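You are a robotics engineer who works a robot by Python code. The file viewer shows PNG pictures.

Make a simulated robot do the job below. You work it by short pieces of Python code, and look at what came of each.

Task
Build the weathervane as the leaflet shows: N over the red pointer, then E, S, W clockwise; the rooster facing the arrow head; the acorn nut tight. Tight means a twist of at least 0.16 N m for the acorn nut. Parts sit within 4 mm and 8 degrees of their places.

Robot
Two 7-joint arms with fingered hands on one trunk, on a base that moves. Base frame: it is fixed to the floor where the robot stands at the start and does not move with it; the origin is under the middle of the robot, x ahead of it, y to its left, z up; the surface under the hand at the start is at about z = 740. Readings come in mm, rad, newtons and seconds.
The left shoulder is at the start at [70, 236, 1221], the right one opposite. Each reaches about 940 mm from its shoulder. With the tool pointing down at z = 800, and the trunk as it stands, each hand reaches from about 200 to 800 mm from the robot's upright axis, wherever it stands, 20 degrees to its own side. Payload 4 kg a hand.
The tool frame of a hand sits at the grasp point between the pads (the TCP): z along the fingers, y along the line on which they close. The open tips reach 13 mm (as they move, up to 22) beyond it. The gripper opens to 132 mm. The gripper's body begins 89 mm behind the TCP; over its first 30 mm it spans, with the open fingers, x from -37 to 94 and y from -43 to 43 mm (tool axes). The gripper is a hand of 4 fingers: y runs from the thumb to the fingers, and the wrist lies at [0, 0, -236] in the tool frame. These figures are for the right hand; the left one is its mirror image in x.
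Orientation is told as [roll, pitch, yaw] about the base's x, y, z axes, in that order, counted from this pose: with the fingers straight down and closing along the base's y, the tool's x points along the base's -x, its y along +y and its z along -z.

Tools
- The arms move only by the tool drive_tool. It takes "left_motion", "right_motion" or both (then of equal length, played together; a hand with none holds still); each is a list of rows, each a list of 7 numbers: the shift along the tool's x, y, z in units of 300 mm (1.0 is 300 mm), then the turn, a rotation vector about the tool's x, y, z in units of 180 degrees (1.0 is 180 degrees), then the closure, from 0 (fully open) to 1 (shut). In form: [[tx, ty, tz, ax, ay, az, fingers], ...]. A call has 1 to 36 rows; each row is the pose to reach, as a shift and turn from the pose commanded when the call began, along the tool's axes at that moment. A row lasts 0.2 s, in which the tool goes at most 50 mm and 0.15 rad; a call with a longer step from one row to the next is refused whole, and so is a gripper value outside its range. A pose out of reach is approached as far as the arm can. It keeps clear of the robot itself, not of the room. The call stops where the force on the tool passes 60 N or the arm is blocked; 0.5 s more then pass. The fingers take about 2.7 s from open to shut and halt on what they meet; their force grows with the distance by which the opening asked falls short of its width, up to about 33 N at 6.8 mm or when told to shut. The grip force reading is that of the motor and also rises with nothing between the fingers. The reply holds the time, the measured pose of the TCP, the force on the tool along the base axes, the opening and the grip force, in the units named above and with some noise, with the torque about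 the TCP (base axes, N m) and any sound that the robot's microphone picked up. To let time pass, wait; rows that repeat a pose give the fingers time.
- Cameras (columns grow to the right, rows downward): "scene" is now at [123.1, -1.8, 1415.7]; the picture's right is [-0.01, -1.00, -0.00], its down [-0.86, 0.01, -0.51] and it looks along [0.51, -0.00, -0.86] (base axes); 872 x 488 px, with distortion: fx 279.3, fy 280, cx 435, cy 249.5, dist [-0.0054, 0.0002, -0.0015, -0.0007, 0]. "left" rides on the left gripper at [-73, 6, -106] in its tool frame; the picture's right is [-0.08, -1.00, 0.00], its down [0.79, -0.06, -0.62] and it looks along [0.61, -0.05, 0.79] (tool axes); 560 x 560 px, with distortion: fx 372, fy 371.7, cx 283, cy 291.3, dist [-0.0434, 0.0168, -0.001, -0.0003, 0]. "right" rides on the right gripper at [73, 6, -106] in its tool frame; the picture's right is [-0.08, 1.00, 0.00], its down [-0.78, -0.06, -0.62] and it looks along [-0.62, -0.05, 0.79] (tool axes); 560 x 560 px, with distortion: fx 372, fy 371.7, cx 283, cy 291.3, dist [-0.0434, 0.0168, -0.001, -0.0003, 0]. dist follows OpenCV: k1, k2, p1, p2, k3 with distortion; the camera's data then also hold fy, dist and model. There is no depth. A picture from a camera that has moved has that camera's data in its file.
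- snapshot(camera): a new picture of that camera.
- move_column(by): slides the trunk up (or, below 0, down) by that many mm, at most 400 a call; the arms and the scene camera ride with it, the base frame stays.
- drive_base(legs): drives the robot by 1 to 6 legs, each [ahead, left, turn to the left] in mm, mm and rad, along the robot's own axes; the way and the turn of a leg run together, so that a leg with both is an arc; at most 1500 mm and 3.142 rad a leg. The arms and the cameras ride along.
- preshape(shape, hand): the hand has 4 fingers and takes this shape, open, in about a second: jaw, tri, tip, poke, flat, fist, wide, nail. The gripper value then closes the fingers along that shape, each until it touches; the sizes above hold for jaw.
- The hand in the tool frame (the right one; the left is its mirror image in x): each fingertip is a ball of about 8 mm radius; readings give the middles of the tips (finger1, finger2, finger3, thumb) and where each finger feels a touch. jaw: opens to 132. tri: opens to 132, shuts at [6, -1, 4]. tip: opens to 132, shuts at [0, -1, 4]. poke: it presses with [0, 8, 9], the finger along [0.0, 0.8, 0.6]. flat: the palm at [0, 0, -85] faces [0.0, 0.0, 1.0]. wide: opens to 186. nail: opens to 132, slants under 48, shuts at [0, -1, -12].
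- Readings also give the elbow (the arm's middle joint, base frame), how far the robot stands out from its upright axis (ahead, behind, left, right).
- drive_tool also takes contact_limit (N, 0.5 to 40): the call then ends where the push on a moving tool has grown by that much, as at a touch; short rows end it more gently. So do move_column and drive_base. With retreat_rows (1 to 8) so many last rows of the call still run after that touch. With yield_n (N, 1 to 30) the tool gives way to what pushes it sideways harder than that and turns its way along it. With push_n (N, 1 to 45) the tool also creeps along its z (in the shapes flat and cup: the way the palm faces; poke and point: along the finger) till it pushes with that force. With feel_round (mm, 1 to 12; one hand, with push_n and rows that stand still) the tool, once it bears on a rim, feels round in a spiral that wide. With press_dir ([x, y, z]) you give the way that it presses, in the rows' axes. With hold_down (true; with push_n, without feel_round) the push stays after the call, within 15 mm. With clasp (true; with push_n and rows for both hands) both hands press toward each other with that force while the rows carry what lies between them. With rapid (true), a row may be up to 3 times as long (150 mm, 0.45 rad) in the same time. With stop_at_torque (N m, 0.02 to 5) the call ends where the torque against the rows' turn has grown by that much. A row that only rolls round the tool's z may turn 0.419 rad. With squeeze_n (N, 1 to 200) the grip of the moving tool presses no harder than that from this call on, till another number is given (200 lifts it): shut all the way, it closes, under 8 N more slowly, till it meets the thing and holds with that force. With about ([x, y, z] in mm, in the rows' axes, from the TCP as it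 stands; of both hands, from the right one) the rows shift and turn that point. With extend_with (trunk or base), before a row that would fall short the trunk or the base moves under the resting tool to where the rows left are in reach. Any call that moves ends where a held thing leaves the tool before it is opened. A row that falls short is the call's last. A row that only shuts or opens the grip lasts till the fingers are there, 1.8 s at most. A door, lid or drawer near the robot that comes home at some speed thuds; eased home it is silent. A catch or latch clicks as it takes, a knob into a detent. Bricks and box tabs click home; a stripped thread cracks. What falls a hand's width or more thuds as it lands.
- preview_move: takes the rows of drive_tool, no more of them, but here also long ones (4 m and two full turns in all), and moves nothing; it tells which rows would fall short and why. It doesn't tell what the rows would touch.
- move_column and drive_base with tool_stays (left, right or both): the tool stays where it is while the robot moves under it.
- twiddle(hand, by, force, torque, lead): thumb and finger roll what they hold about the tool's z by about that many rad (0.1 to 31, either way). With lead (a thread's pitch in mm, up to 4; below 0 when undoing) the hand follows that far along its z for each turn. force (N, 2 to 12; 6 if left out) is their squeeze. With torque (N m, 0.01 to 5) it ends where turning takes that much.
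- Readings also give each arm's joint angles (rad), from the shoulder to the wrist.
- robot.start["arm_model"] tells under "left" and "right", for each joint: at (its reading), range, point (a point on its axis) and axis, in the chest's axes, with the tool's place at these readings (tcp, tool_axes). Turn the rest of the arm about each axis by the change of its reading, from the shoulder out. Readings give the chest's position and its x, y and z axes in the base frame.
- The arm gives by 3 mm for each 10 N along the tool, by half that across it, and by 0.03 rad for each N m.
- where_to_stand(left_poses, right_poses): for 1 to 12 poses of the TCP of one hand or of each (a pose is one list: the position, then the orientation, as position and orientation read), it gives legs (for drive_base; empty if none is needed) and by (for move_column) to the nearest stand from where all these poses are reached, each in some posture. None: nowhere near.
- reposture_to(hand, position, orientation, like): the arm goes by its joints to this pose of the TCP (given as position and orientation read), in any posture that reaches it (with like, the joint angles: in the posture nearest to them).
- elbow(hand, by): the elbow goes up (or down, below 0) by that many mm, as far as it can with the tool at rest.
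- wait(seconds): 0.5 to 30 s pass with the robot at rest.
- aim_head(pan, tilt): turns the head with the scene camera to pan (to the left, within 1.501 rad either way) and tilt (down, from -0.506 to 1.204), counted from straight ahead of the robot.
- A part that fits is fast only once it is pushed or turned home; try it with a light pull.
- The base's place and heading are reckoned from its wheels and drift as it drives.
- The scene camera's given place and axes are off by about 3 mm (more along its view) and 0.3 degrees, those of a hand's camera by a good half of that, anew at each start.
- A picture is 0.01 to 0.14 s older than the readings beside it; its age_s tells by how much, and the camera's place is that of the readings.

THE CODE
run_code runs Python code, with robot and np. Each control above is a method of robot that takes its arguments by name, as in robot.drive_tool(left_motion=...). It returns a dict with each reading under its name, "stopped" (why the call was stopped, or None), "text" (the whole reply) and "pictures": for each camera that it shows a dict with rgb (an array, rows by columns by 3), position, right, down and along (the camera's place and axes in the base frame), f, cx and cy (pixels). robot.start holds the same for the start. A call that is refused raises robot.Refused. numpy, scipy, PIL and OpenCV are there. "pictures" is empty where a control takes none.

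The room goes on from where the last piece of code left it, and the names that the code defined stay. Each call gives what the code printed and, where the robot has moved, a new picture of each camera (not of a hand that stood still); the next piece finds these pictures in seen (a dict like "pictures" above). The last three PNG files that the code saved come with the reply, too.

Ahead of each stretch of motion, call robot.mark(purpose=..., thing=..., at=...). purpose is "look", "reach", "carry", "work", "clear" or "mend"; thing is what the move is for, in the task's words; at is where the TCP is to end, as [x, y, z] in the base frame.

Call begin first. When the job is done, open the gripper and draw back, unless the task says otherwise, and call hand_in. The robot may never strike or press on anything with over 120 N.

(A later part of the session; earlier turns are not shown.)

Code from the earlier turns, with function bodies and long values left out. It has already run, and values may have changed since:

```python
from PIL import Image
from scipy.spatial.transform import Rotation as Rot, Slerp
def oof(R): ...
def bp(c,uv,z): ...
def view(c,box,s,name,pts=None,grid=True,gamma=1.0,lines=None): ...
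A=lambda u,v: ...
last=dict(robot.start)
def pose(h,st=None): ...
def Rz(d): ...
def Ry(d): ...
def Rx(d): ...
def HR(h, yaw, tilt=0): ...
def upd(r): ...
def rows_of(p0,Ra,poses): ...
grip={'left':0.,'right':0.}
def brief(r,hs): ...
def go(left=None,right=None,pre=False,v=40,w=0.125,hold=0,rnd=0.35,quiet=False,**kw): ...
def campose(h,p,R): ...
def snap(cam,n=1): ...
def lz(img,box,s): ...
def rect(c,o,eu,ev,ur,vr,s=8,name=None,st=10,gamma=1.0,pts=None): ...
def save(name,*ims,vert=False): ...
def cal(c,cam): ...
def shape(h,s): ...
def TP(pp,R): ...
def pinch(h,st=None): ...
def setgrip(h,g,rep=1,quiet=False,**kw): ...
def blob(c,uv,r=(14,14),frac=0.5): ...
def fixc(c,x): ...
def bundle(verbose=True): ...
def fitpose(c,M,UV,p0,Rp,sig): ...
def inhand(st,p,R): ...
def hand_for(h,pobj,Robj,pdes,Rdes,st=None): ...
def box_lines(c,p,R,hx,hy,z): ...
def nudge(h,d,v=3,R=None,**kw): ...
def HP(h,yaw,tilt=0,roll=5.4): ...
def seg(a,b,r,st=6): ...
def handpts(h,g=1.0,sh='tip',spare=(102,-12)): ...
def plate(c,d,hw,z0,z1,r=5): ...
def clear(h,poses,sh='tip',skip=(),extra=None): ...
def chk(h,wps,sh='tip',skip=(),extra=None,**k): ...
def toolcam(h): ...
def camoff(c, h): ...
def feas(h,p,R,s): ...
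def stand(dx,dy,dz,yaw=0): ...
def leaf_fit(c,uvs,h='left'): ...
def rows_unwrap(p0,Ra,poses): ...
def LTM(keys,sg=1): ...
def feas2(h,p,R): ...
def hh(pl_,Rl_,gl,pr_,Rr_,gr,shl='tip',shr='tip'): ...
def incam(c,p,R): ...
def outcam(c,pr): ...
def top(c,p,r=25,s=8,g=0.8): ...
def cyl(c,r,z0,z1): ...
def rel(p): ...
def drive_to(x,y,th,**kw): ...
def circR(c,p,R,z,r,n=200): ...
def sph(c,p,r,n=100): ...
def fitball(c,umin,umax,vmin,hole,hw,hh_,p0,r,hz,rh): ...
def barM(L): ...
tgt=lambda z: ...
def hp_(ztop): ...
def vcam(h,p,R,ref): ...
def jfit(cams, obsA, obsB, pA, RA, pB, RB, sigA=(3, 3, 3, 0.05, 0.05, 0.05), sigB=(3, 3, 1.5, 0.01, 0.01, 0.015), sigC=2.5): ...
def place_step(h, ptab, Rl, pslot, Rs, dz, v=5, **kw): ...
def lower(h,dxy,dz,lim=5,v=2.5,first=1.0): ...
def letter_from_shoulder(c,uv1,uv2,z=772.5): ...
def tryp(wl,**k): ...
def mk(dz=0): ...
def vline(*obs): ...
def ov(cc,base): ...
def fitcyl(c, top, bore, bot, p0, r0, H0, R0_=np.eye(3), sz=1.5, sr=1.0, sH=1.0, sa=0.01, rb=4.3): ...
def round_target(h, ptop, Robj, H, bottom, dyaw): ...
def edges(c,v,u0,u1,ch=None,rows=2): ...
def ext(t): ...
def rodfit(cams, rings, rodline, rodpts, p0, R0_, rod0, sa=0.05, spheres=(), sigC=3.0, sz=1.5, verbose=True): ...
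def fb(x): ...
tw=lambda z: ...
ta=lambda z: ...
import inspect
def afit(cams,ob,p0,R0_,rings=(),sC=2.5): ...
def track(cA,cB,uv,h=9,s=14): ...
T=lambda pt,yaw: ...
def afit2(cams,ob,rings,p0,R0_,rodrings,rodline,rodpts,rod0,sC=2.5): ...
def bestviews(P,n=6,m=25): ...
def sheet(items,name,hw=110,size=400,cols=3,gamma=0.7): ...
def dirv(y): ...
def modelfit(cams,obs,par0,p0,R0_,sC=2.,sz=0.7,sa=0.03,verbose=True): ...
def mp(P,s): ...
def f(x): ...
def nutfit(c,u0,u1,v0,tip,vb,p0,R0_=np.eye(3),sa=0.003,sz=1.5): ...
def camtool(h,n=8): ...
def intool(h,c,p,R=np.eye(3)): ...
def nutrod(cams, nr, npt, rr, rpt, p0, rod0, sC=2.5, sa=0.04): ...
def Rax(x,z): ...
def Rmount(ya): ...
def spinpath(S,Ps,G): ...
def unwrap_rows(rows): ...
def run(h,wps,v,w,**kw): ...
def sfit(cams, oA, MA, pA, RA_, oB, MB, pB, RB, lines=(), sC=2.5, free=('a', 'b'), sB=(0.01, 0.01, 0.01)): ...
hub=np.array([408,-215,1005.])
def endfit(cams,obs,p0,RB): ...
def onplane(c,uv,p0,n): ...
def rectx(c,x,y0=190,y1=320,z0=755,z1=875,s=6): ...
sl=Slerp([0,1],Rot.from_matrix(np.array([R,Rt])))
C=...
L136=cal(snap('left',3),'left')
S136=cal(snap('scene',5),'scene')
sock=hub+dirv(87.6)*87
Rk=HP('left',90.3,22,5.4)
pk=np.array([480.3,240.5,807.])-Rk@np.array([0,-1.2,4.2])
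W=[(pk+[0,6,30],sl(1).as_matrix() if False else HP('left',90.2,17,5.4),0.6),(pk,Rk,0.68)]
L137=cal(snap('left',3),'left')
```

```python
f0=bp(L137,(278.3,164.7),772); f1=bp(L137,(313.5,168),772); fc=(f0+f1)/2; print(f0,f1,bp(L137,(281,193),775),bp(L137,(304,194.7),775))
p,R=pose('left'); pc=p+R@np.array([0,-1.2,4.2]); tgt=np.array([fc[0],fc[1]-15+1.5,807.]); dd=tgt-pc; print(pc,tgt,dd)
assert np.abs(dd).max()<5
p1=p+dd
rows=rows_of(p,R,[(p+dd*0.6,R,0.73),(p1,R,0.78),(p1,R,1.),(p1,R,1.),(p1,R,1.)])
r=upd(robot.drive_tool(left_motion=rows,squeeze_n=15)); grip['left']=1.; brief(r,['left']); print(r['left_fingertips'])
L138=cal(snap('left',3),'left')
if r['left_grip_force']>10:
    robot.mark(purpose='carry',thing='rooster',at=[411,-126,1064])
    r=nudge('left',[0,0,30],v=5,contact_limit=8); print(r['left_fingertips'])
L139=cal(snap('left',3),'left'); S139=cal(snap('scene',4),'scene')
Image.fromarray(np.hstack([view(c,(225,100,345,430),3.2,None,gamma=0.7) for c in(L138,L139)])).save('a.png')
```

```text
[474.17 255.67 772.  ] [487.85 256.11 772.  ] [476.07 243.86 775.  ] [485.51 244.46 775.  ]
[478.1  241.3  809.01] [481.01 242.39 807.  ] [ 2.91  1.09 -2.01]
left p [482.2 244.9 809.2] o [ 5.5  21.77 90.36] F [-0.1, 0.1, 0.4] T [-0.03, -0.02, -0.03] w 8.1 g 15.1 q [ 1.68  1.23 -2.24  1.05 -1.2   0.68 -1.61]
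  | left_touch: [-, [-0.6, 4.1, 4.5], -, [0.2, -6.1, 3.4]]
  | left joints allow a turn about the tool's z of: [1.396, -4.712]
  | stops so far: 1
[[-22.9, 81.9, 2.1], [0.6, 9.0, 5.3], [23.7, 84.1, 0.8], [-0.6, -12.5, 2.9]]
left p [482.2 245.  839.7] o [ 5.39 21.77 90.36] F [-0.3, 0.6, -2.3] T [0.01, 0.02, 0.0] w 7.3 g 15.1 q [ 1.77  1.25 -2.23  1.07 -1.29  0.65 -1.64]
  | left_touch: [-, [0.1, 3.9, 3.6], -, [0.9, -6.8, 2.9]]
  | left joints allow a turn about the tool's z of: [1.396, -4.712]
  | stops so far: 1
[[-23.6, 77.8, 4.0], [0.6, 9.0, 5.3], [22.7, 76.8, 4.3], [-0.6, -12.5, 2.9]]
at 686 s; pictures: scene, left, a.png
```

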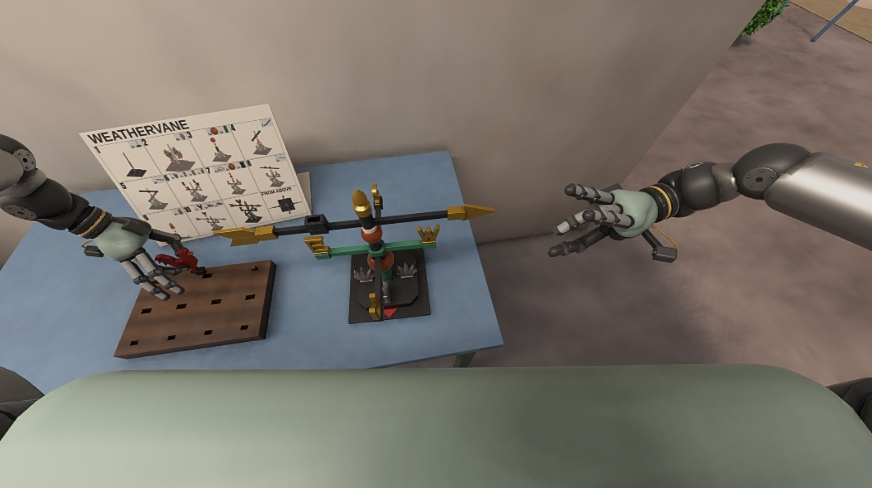

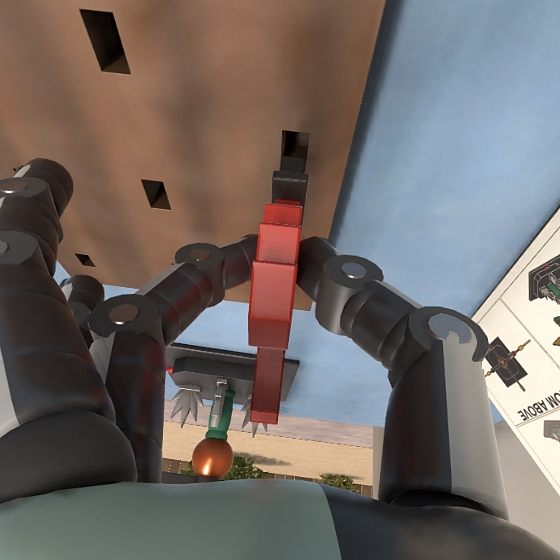

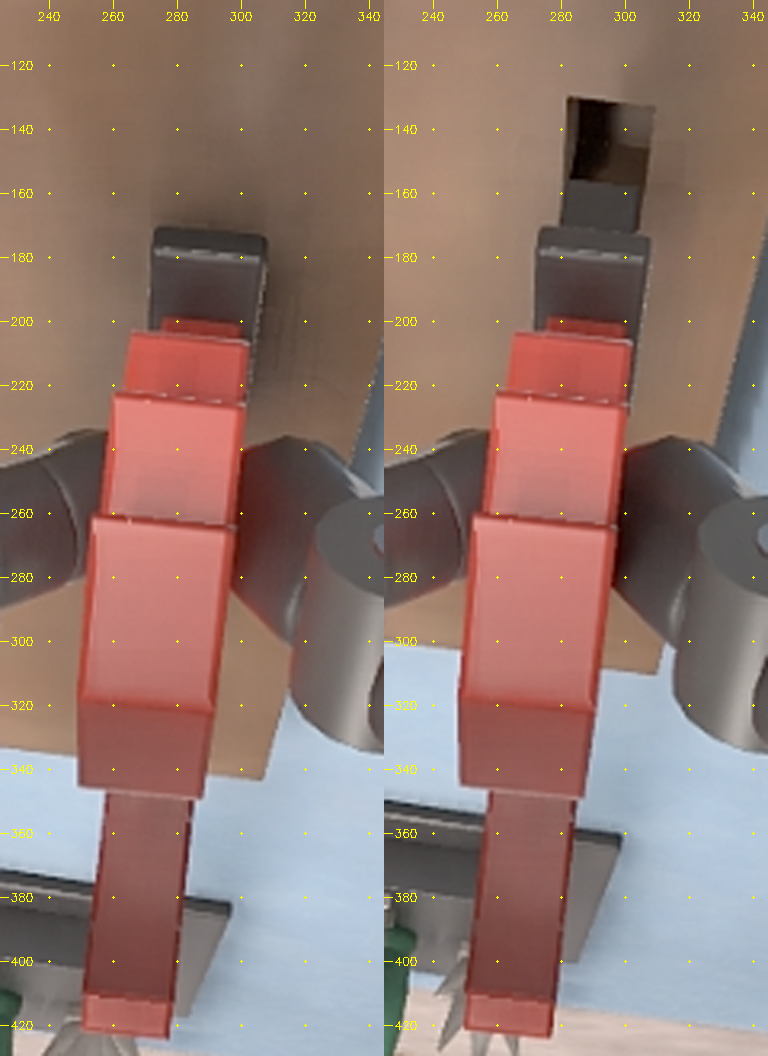

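```python
s0=bp(L139,(282,129.7),772); s1=bp(L139,(309.3,132.3),772); print('slot rear',s0,s1)
print('foot rear before lift',bp(L138,(273.5,170.3),772),bp(L138,(308,173.5),772))
yr=(s0[1]+s1[1])/2-0.4
print('tab bottom',[onplane(L139,uv,np.array([0,yr,0.]),np.array([0,1.,0])) for uv in((281.3,155.5),(304.7,157.3))])
print('foot',[onplane(L139,uv,np.array([0,0,802.5]),np.array([0,0,1.])) for uv in((273.3,170.3),(308,173.5))])
view(L139,(262,120,322,210),10,'a.png',gamma=0.55); view(S139,(290,200,345,245),16,'s.png',gamma=0.55); view(S139,(170,240,230,290),14,'s2.png',gamma=0.55)
```

```text
slot rear [474.11 252.86 772.  ] [486.07 253.15 772.  ]
foot rear before lift [474.59 256.07 772.  ] [488.04 256.48 772.  ]
tab bottom [array([475.78, 252.61, 788.33]), array([485.48, 252.61, 787.75])]
foot [array([474.21, 257.01, 802.5 ]), array([487.57, 257.45, 802.5 ])]
at 686 s; pictures: a.png, s.png, s2.png
```

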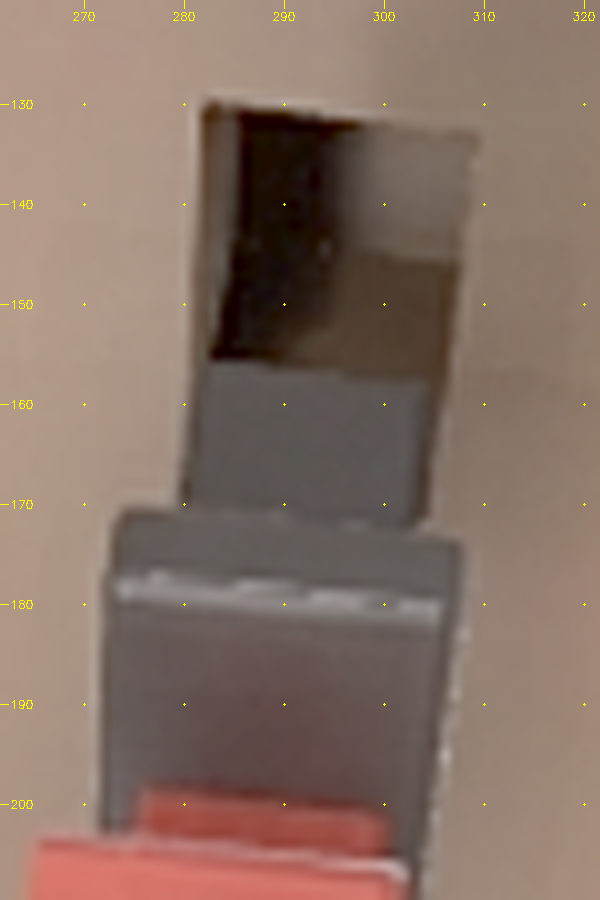

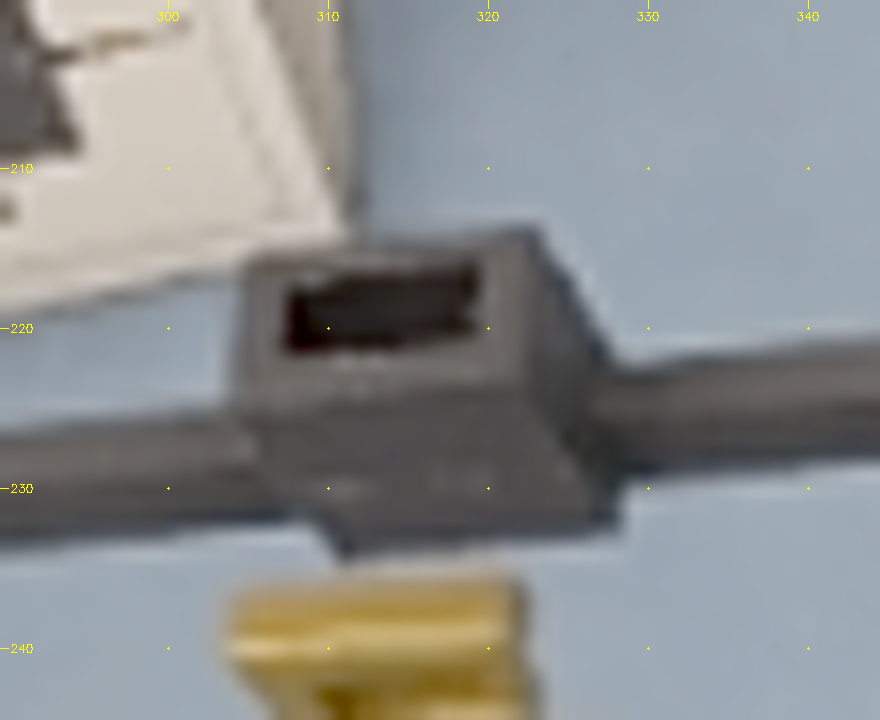

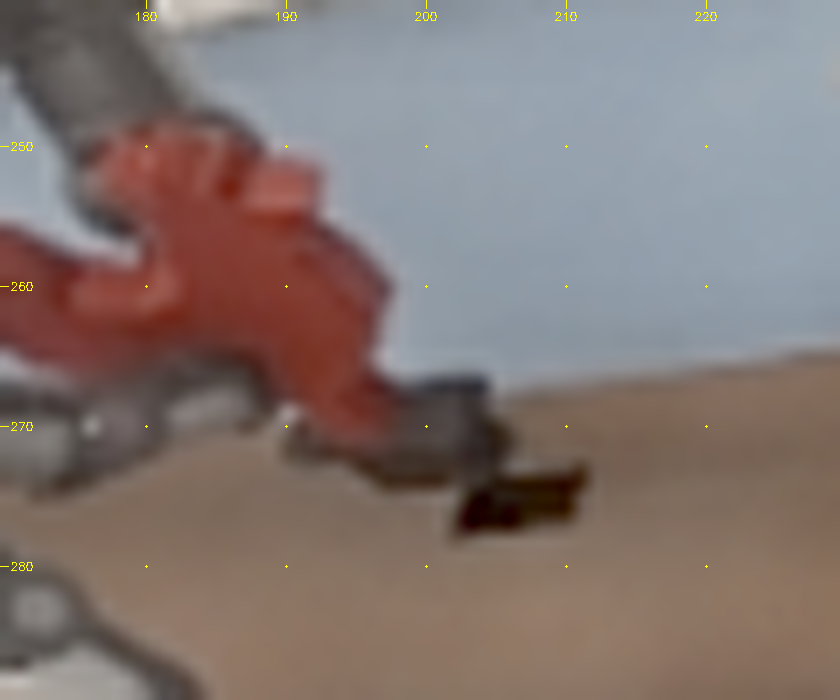

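```python
pR0=np.array([480.8,242.3,802.5]); RR0=Rz(0.8)
sc_=np.mean([bp(S139,uv,1026.7) for uv in((304.7,215.5),(322.8,213.4),(322,224),(304,225.7))],0); print('socket',sc_,[bp(S139,uv,1026.7) for uv in((307.3,217.3),(319.6,215.7),(319,220.4),(307.2,221.8))])
RK=Rz(-2.4)@Rx(-1.2)
pT,RT=hand_for('left',pR0,RR0,sc_+[-1.5,0,14.5+14],RK); print(pT,np.degrees(oof(RT)))
p,R=pose('left')
RXm=np.array([[0,0,-8,11],[0,0,3,15],[0,0,35,26],[0,28,55,20],[0,-25,65,18]],float); RX=np.c_[(pR0+RXm[:,:3]-p)@R,RXm[:,3]]
W=[(p+[4,-25,50],R,1.),(np.array([500,120,1010.]),R,1.),(np.array([470,10,1105.]),RT,1.),(pT+[3,20,14],RT,1.),(pT,RT,1.)]
chk('left',W,'tip',skip=('rooster',),extra=RX); tryp(W+[(pT-[0,0,32],RT,1.)],v=24,w=0.1)
```

```text
socket [ 410.14 -124.03 1026.7 ] [array([ 416.81, -113.22, 1026.7 ]), array([ 417.06, -134.2 , 1026.7 ]), array([ 406.88, -133.72, 1026.7 ]), array([ 406.97, -113.78, 1026.7 ])]
[ 410.22 -120.64 1092.34] [ 5.38 22.97 87.15]
clear {'arrow': (1, 52)}
every row is in reach
at 686 s; pictures: scene
```

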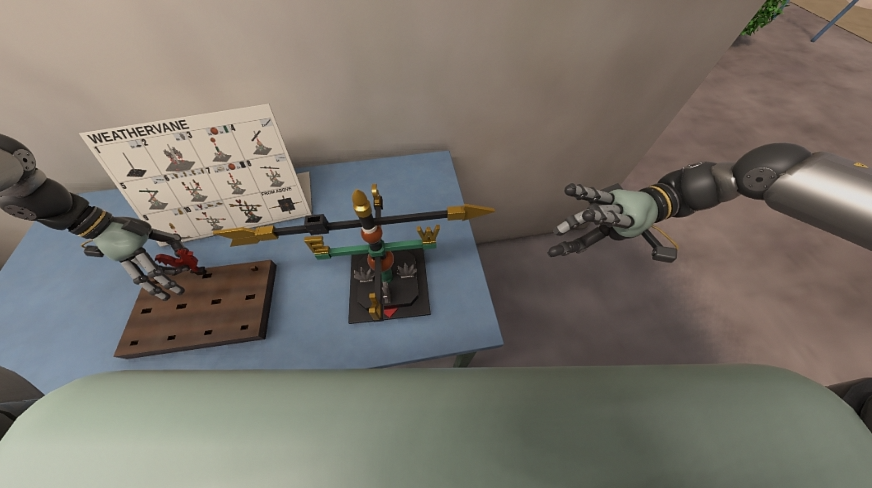

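```python
r=run('left',W,22,0.1); print(last['left_fingertips'])
L140=cal(snap('left',3),'left'); R140=cal(snap('right',4),'right'); S140=cal(snap('scene',6),'scene')
print(track(L139,L140,(282,215),14),track(L139,L140,(272,335),16),track(L139,L140,(290,180),10))
view(L140,(250,85,340,215),8,'a.png',gamma=0.55); view(R140,(330,165,430,235),10,'b.png',gamma=0.6); view(S140,(275,175,345,245),14,'c.png',gamma=0.55)
```

```text
left p [ 409.6 -117.7 1093.3] o [ 5.67 23.32 87.32] F [0.4, 0.2, -0.1] T [0.02, 0.02, 0.0] w 7.1 g 15.1 q [ 2.5   1.09 -2.16  2.17 -1.17  0.73 -0.3 ]
  | left_touch: [-, [0.5, 4.1, 3.8], -, [0.3, -6.0, 3.2]]
  | left joints allow a turn about the tool's z of: [2.618, -3.316]
  | stops so far: 1
[[-23.6, 77.8, 4.0], [0.6, 9.0, 5.3], [22.7, 76.8, 4.3], [-0.1, -11.5, 3.2]]
(array([0.79, 0.02]), np.float32(0.95591235)) (array([-0.49, -0.2 ]), np.float32(0.85769844)) (array([-2.33, -0.23]), np.float32(0.74664885))
at 692 s; pictures: scene, left, a.png, b.png, c.png
```

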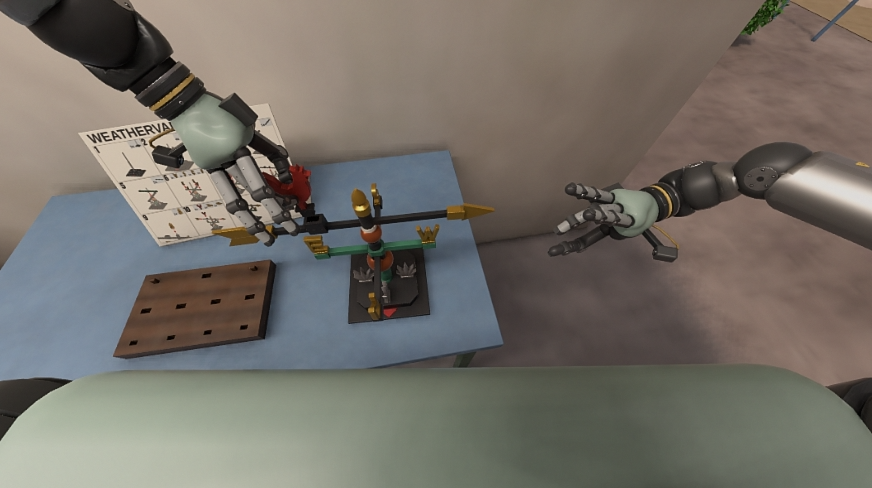

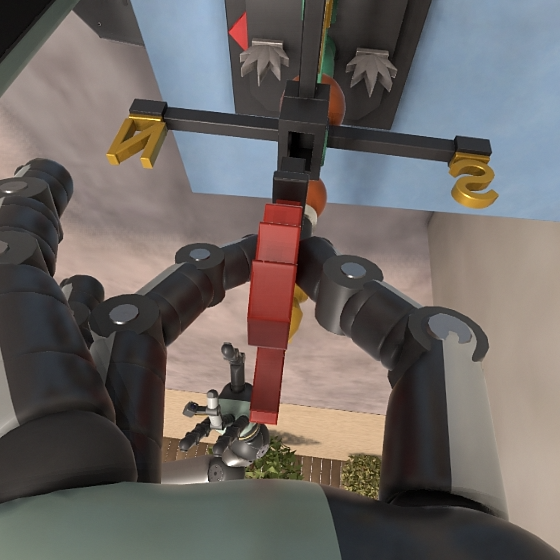

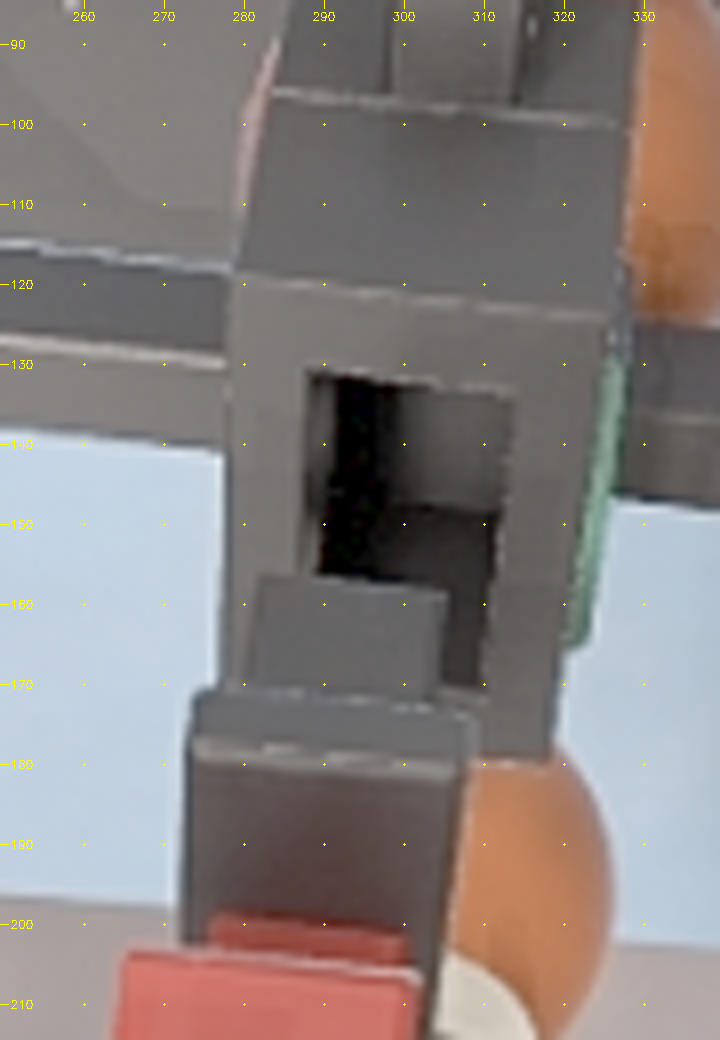

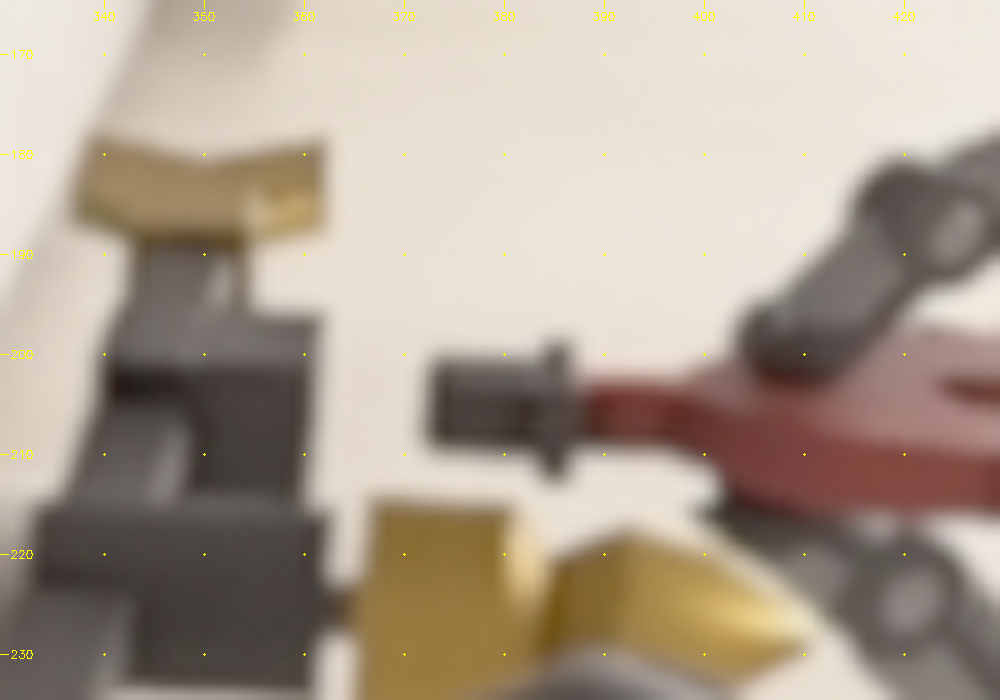

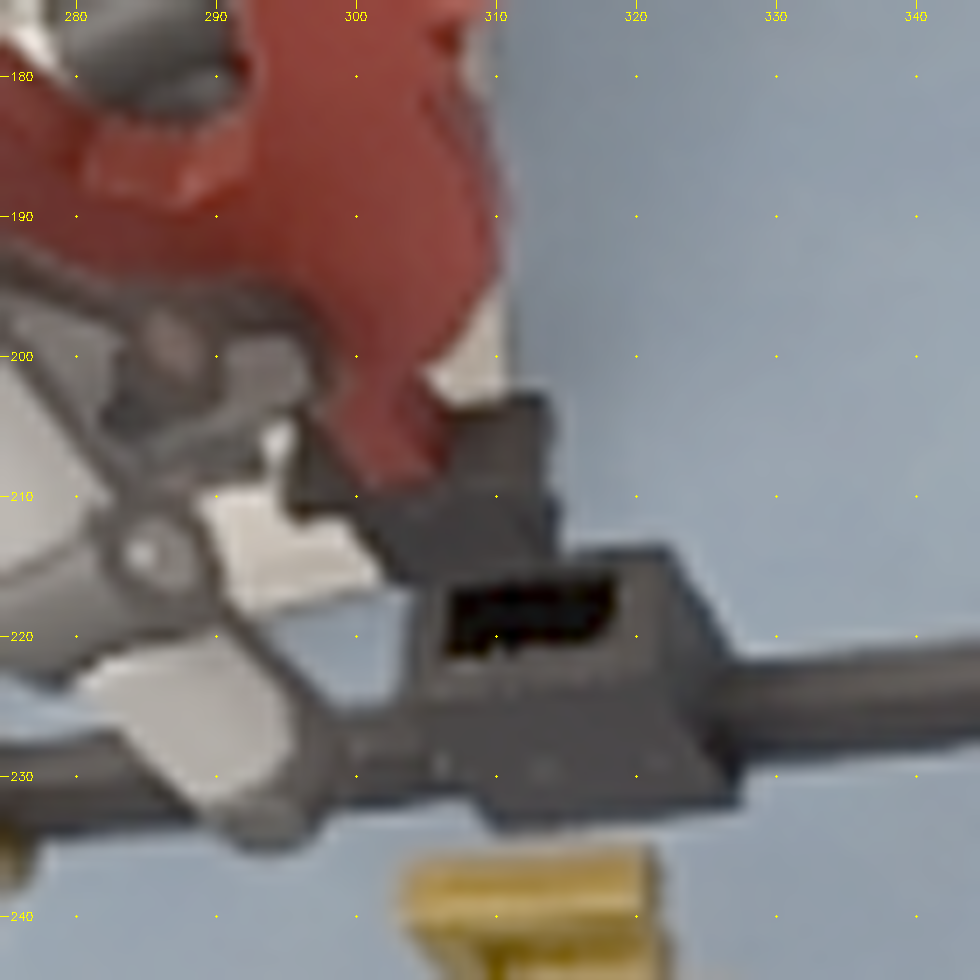

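```python
RM=dict(a=4.9,b=10,d=14.7,f=6.8,g=15,t=3.8); KM=dict(a=5.4,b=10.4,A=10.2,B=15.4)
oRL=[(0,'-a,b,-d',(281.7,156.2)),(0,'a,b,-d',(305.3,158.3)),(0,'-f,g,0',(273.6,170.4)),(0,'f,g,0',(308.4,174)),(0,'-f,g,t',(273.3,178)),(0,'f,g,t',(307,181))]
oA=oRL+[(1,'-a,b,-d',(372.5,200)),(1,'a,-b,-d',(371.8,208.8)),(1,'-f,g,0',(384,198.3)),(1,'f,-g,t',(386.3,212.5)),(2,'-a,b,-d',(302.4,216.3)),(2,'f,-g,t',(313.5,202.5)),(2,'-f,g,0',(295.5,211.7))]
oB=[(0,'-A,B,0',(278.3,118.3)),(0,'A,B,0',(326.5,124)),(0,'A,-B,0',(318.3,179.5)),(0,'-a,b,0',(287.7,130.5)),(0,'a,b,0',(314,133)),(0,'a,-b,0',(309.5,170.7)),(1,'-A,-B,0',(361,201)),(1,'-A,B,0',(362,196)),(2,'A,-B,0',(322.3,213.4)),(2,'-A,B,0',(303.4,225.3)),(2,'-a,b,0',(306.3,221.7)),(2,'a,-b,0',(318.7,215.6))]
pRp,RRp=outcam(L140,incam(L139,pR0,RR0)); print(pRp,np.degrees(Rot.from_matrix(RRp).as_euler('xyz')))
src=inspect.getsource(sfit).replace('def sfit(','def sfit2(').replace('x[3:6]/0.05','x[3:6]/0.012'); exec(src)
pR1,RR1,pK1,RK1=sfit2([L140,R140,S140],oA,RM,pRp,RRp,oB,KM,sc_,RK,(),sC=3,free=('a','b','A','B'),sB=(.008,.012,.02))
print('tab bottom in socket',RK1.T@(pR1+RR1@[0,0,-14.7]-pK1))
```

```text
[ 409.02 -121.36 1059.07] [-1.57  0.29 -2.36]
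res [0.4, -0.0, -0.3, 0.3, 0.2, 0.2, -0.2, 0.2, -0.7, -0.6, 0.5, 0.0, 0.8, -0.5, 0.5, 1.1, -0.2, -0.4, -0.7, 0.5, -0.0, 0.2, 0.2, 0.1, -0.2, 0.4, -0.3, 0.3, -0.2, -0.1, -0.3, 0.1, 0.5, -0.2, 0.2, 0.2, 0.2, -0.3, -0.2, -0.2, -0.2, -0.6, 0.1, -0.3, -0.5, -0.7, -0.1, 0.4, 0.5, -0.1]
scale 0.979 {'a': 5.7, 'b': 10.46, 'A': 10.33, 'B': 15.62} shift [array([ 0.  ,  1.21, -1.87]), array([ 0.27, -1.79, -1.38])]
B [ 410.67 -122.39 1028.17] az 94.4 A in B [-1.3   0.02 30.63] sd [0.16 0.33 0.35] rot [ 0.2   1.16 -0.41]
tab bottom in socket [-1.6   0.08 15.93]
at 692 s; pictures: none, as the robot has not moved
```

```python
tb=pR1+RR1@[0,0,-14.7]
pn,Rn_=hand_for('left',tb,RR1,pK1+RK1[:,2]*3.2,RK1); p,R=pose('left'); print(pn-p)
r=go(left=[(pn,Rn_,1.)],v=4)
L141=cal(snap('left',3),'left'); R141=cal(snap('right',4),'right'); S141=cal(snap('scene',6),'scene')
view(L141,(250,95,340,215),8,'a.png',gamma=0.55); view(R141,(330,175,410,230),12,'b.png',gamma=0.6); view(S141,(285,190,335,240),16,'c.png',gamma=0.5)
```

```text
[  0.61  -0.25 -12.74]
left p [ 412.3 -118.3 1080.8] o [ 4.07 23.26 87.09] F [0.1, 0.2, -0.4] T [-0.03, 0.01, -0.01] w 7.1 g 14.9 q [ 2.48  1.11 -2.16  2.2  -1.15  0.67 -0.3 ]
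  | left_touch: [-, [-0.3, 3.6, 3.4], -, [-0.3, -6.1, 2.6]]
  | left joints allow a turn about the tool's z of: [2.618, -3.316]
  | stops so far: 1
at 694 s; pictures: scene, left, a.png, b.png, c.png
```

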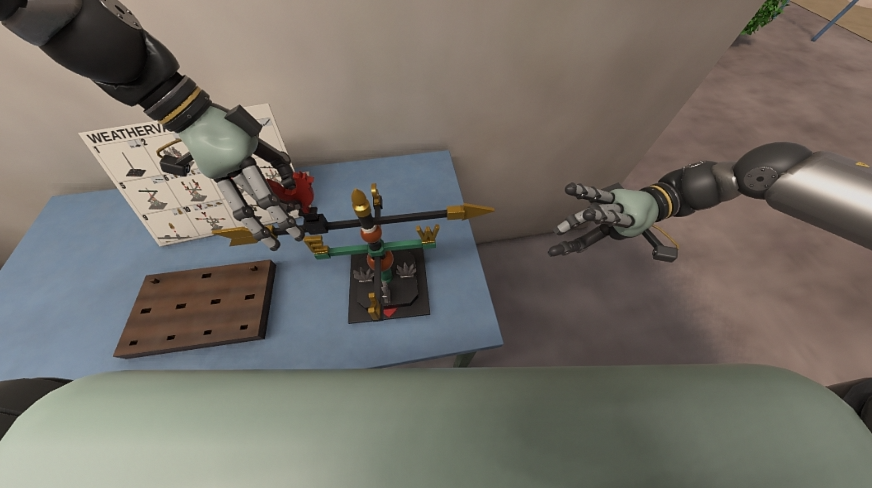

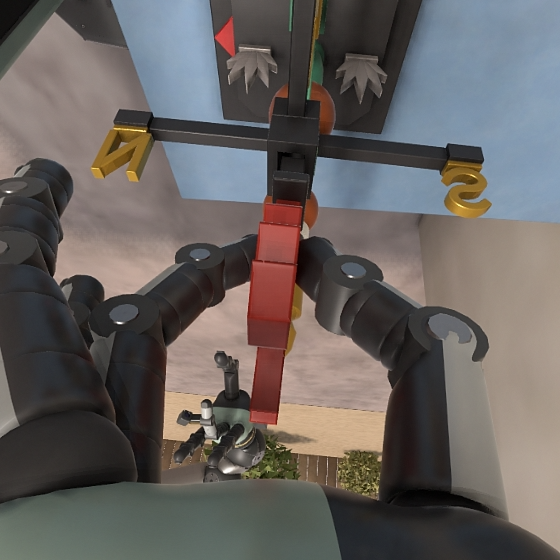

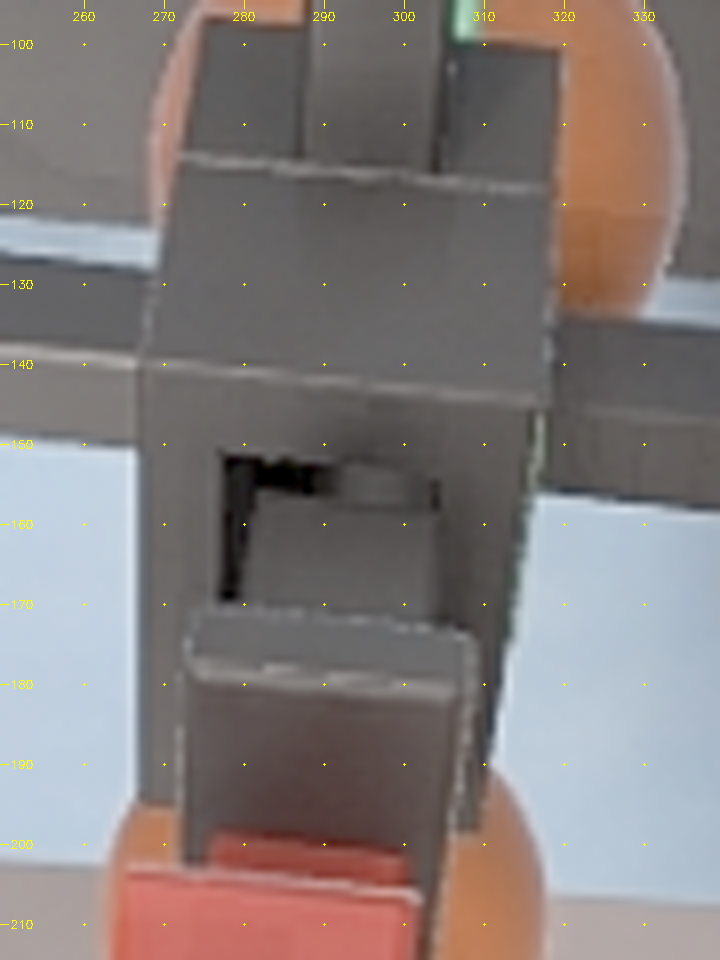

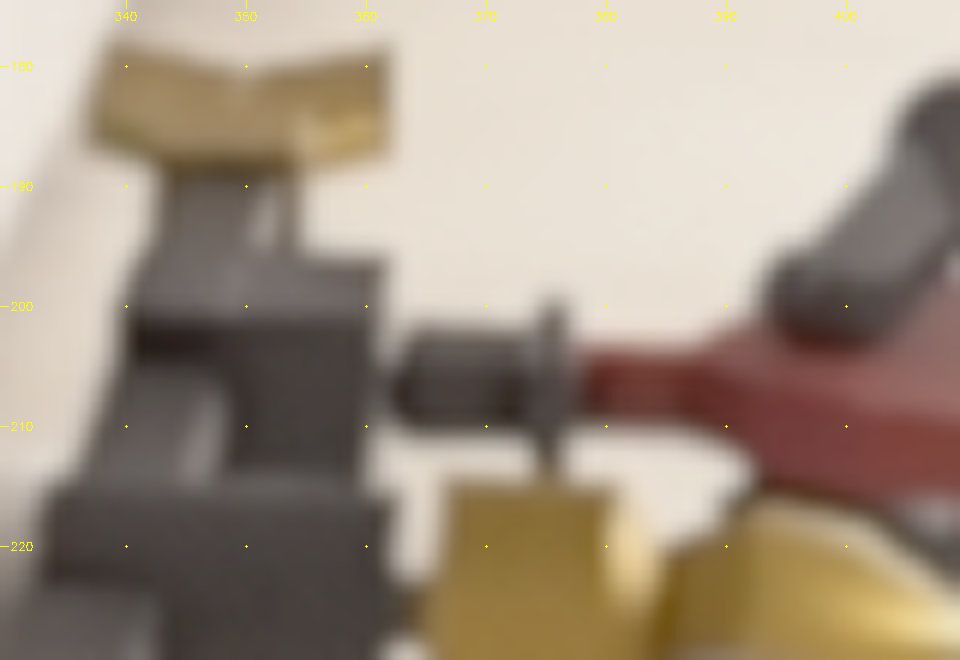

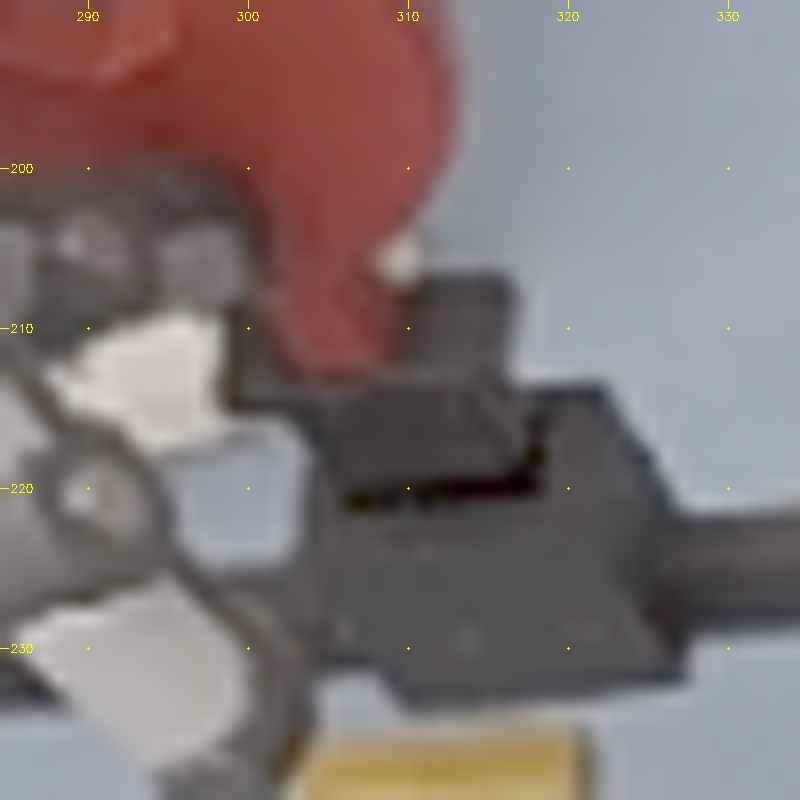

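```python
oA=oRL+[(1,'-a,b,-d',(363,201.6)),(1,'a,-b,-d',(362.3,210.5)),(1,'-f,g,0',(374.6,199.3)),(2,'f,-g,t',(316.7,206.4)),(2,'-f,g,0',(298.8,215.5))]
oB=[(0,'-A,B,0',(266.8,139.7)),(0,'A,B,0',(317,145)),(0,'A,-B,0',(309.5,198.5)),(0,'-A,-B,0',(266.7,194.5)),(0,'-a,b,0',(277,150.7)),(0,'a,b,0',(304.6,154))]+[o for o in oB if o[0]>0]
pR2,RR2,pK2,RK2=sfit2([L141,R141,S141],oA,RM,*outcam(L141,incam(L140,pR1,RR1)),oB,dict(a=5.7,b=10.46,A=10.33,B=15.62),pK1,RK1,(),sC=3,free=('a','b','A','B'),sB=(.008,.012,.02))
d=RK2.T@(pR2+RR2@[0,0,-14.5]-pK2); print('tab bottom in socket',d)
if np.abs(d[:2]).max()<2.5:
    robot.mark(purpose='work',thing='rooster',at=[411,-118,1063])
    p,R=pose('left'); p1=p+RK2@np.array([-d[0],-d[1],-0.7]); p2=p+RK2@np.array([-d[0],-d[1],-d[2]-14.5-4])
    r=go(left=[(p1,R,1.),(p2,R,1.)],v=1.6,rnd=0.1,contact_limit=4); print('moved',RK2.T@(pose('left')[0]-p))
    L142=cal(snap('left',3),'left'); R142=cal(snap('right',4),'right')
    view(L142,(250,105,340,225),7,'a.png',gamma=0.55); view(R142,(330,175,410,230),12,'b.png',gamma=0.6)
```

```text
res [0.2, -0.2, -0.4, 0.1, 0.2, 0.3, -0.1, 0.2, -0.6, -0.5, 0.7, 0.1, 0.6, -0.5, 0.2, 1.1, -0.5, -0.0, -0.1, 0.2, 0.0, 0.6, -0.1, 0.1, -0.2, -0.2, -0.1, 0.1, -0.1, -0.3, 0.3, 0.3, 0.2, -0.2, -0.1, -0.0, -0.1, -0.5, -0.0, -0.3, -0.4, -0.7, 0.0, 0.4, 0.4, -0.2]
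scale 0.979 {'a': 5.8, 'b': 10.37, 'A': 10.29, 'B': 15.43} shift [array([-0.62,  0.96, -1.17]), array([-0.18, -0.15, -0.36])]
B [ 410.65 -124.32 1027.67] az 99.8 A in B [ 1.24  0.65 17.34] sd [0.15 0.35 0.37] rot [ 0.41  0.06 -0.15]
tab bottom in socket [1.22 0.75 2.84]
left p [ 411.5 -119.6 1063.4] o [ 4.07 23.26 87.09] F [-0.8, 0.3, 0.4] T [0.0, -0.04, -0.01] w 7.1 g 14.9 q [ 2.4   1.13 -2.12  2.21 -1.15  0.61 -0.3 ]
STOPPED stopped in row 16 (left hand): the force on the tool changed by as much as was asked; the commanded pose now lies on the row's line, as far along as the tool got
  | left_touch: [-, [0.5, 4.4, 3.9], -, [0.2, -6.0, 3.3]]
  | left joints allow a turn about the tool's z of: [2.618, -3.316]
  | stops so far: 1
  | stopped in row 16 (left hand): the force on the tool changed by as much as was asked; the commanded pose now lies on the row's line, as far along as the tool got
moved [ -0.85  -0.87 -17.42]
at 698 s; pictures: scene, left, a.png, b.png
```

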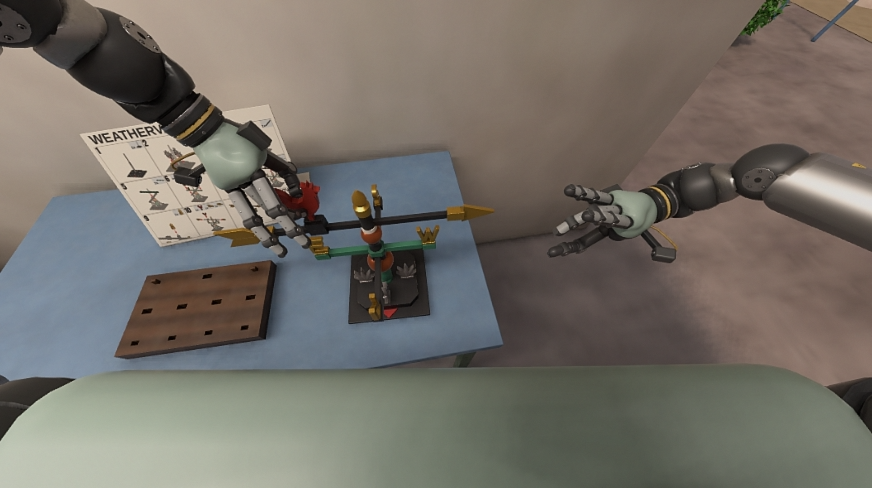

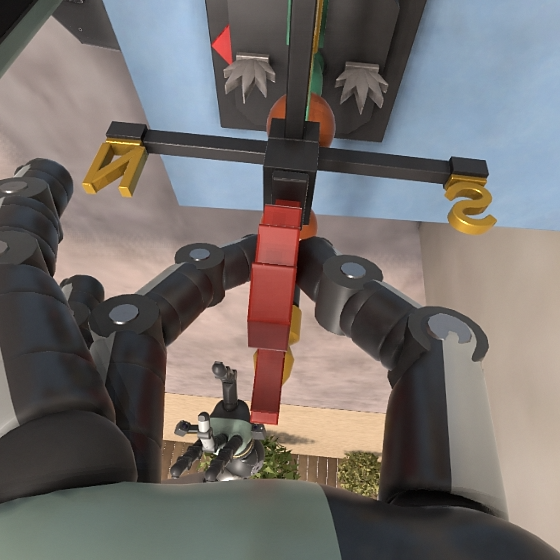

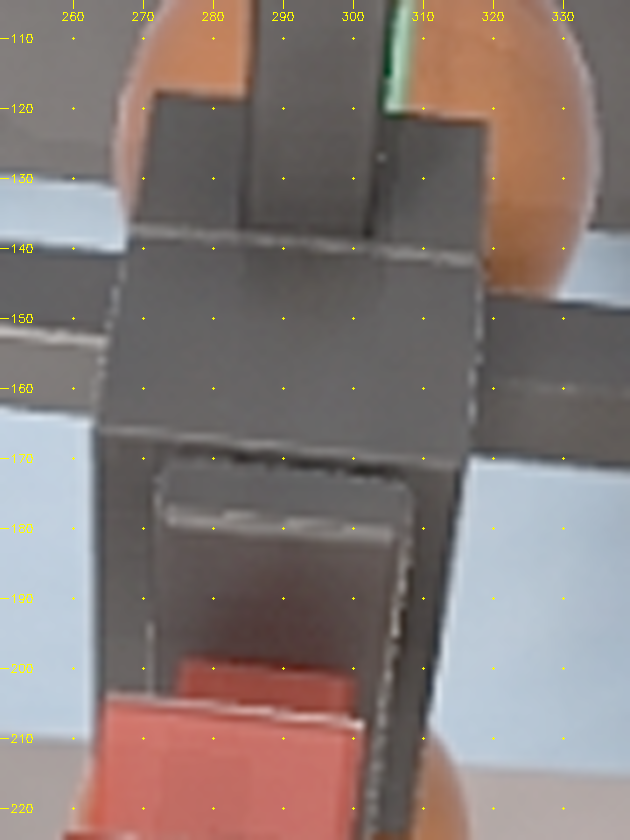

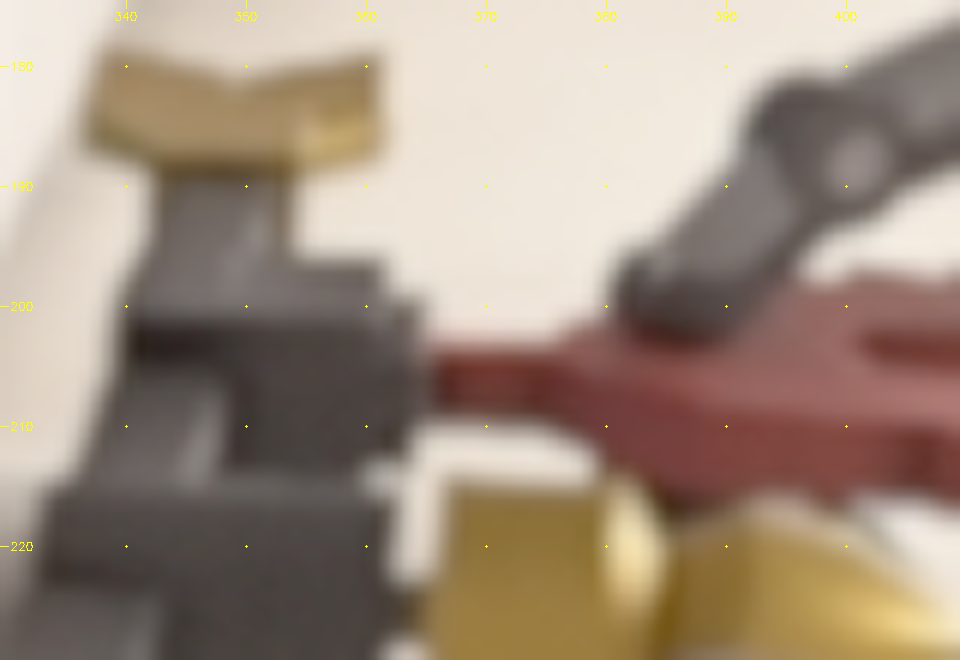

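```python
p0_=pose('left')[0]
r=nudge('left',[0,0,-7],v=1.0,contact_limit=13); print(pose('left')[0]-p0_)
R143=cal(snap('right',3),'right'); print('foot',track(R142,R143,(364,207),7),'socket',track(R142,R143,(345,200),7),'tail',track(R142,R143,(360,181),7))
```

```text
left p [ 410.8 -120.2 1062.8] o [ 3.72 23.55 86.97] F [-0.8, 1.1, 13.5] T [-0.01, 0.0, -0.05] w 8.1 g 14.8 q [ 2.39  1.13 -2.12  2.21 -1.15  0.61 -0.31]
  | left_touch: [-, [0.3, 4.0, 3.7], -, [0.2, -4.5, 2.8]]
  | left joints allow a turn about the tool's z of: [2.618, -3.316]
  | stops so far: 1
[-0.7 -0.6 -0.6]
foot (array([-0.29,  0.22]), np.float32(0.9894398)) socket (array([-0.34, -0.03]), np.float32(0.99018145)) tail (array([-0.33, -0.03]), np.float32(0.99459404))
at 700 s; pictures: scene
```

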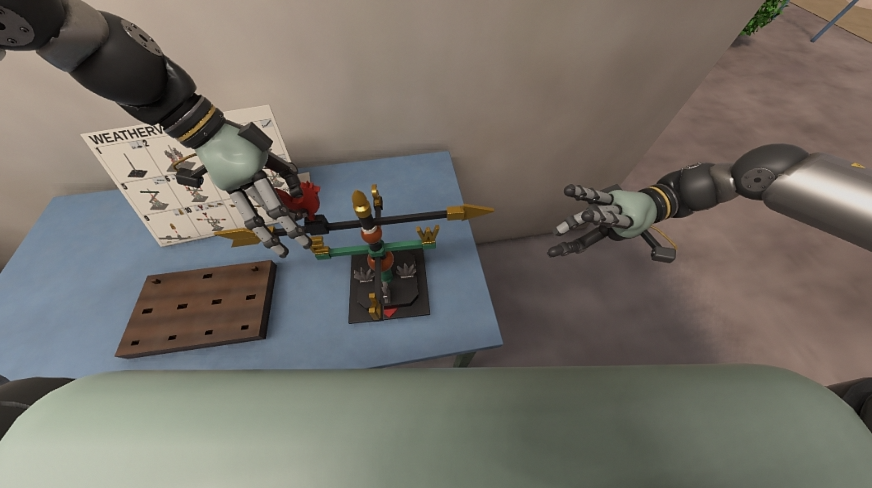

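```python
r=nudge('left',[0,0,9.5],v=1.6); print(pose('left')[0]-p0_)
R144=cal(snap('right',3),'right'); print('rooster',track(R142,R144,(372,207),7),'socket',track(R142,R144,(345,200),7),'tail',track(R142,R144,(360,181),7))
view(R144,(330,175,410,230),12,'b.png',gamma=0.6)
```

```text
left p [ 408.8 -120.4 1064.8] o [ 3.95 23.32 87.15] F [-0.1, -0.2, -1.3] T [-0.01, -0.01, -0.01] w 7.6 g 14.4 q [ 2.4   1.13 -2.11  2.22 -1.16  0.62 -0.3 ]
  | left_touch: [-, [-0.9, 3.6, 4.3], -, [-0.2, -5.4, 3.1]]
  | left joints allow a turn about the tool's z of: [2.618, -3.316]
  | stops so far: 1
[-2.7 -0.8  1.4]
rooster (array([ 0.85, -0.72]), np.float32(0.9841895)) socket (array([ 0.08, -0.68]), np.float32(0.9952765)) tail (array([ 0.62, -1.82]), np.float32(0.98294866))
at 701 s; pictures: scene, left, b.png
```

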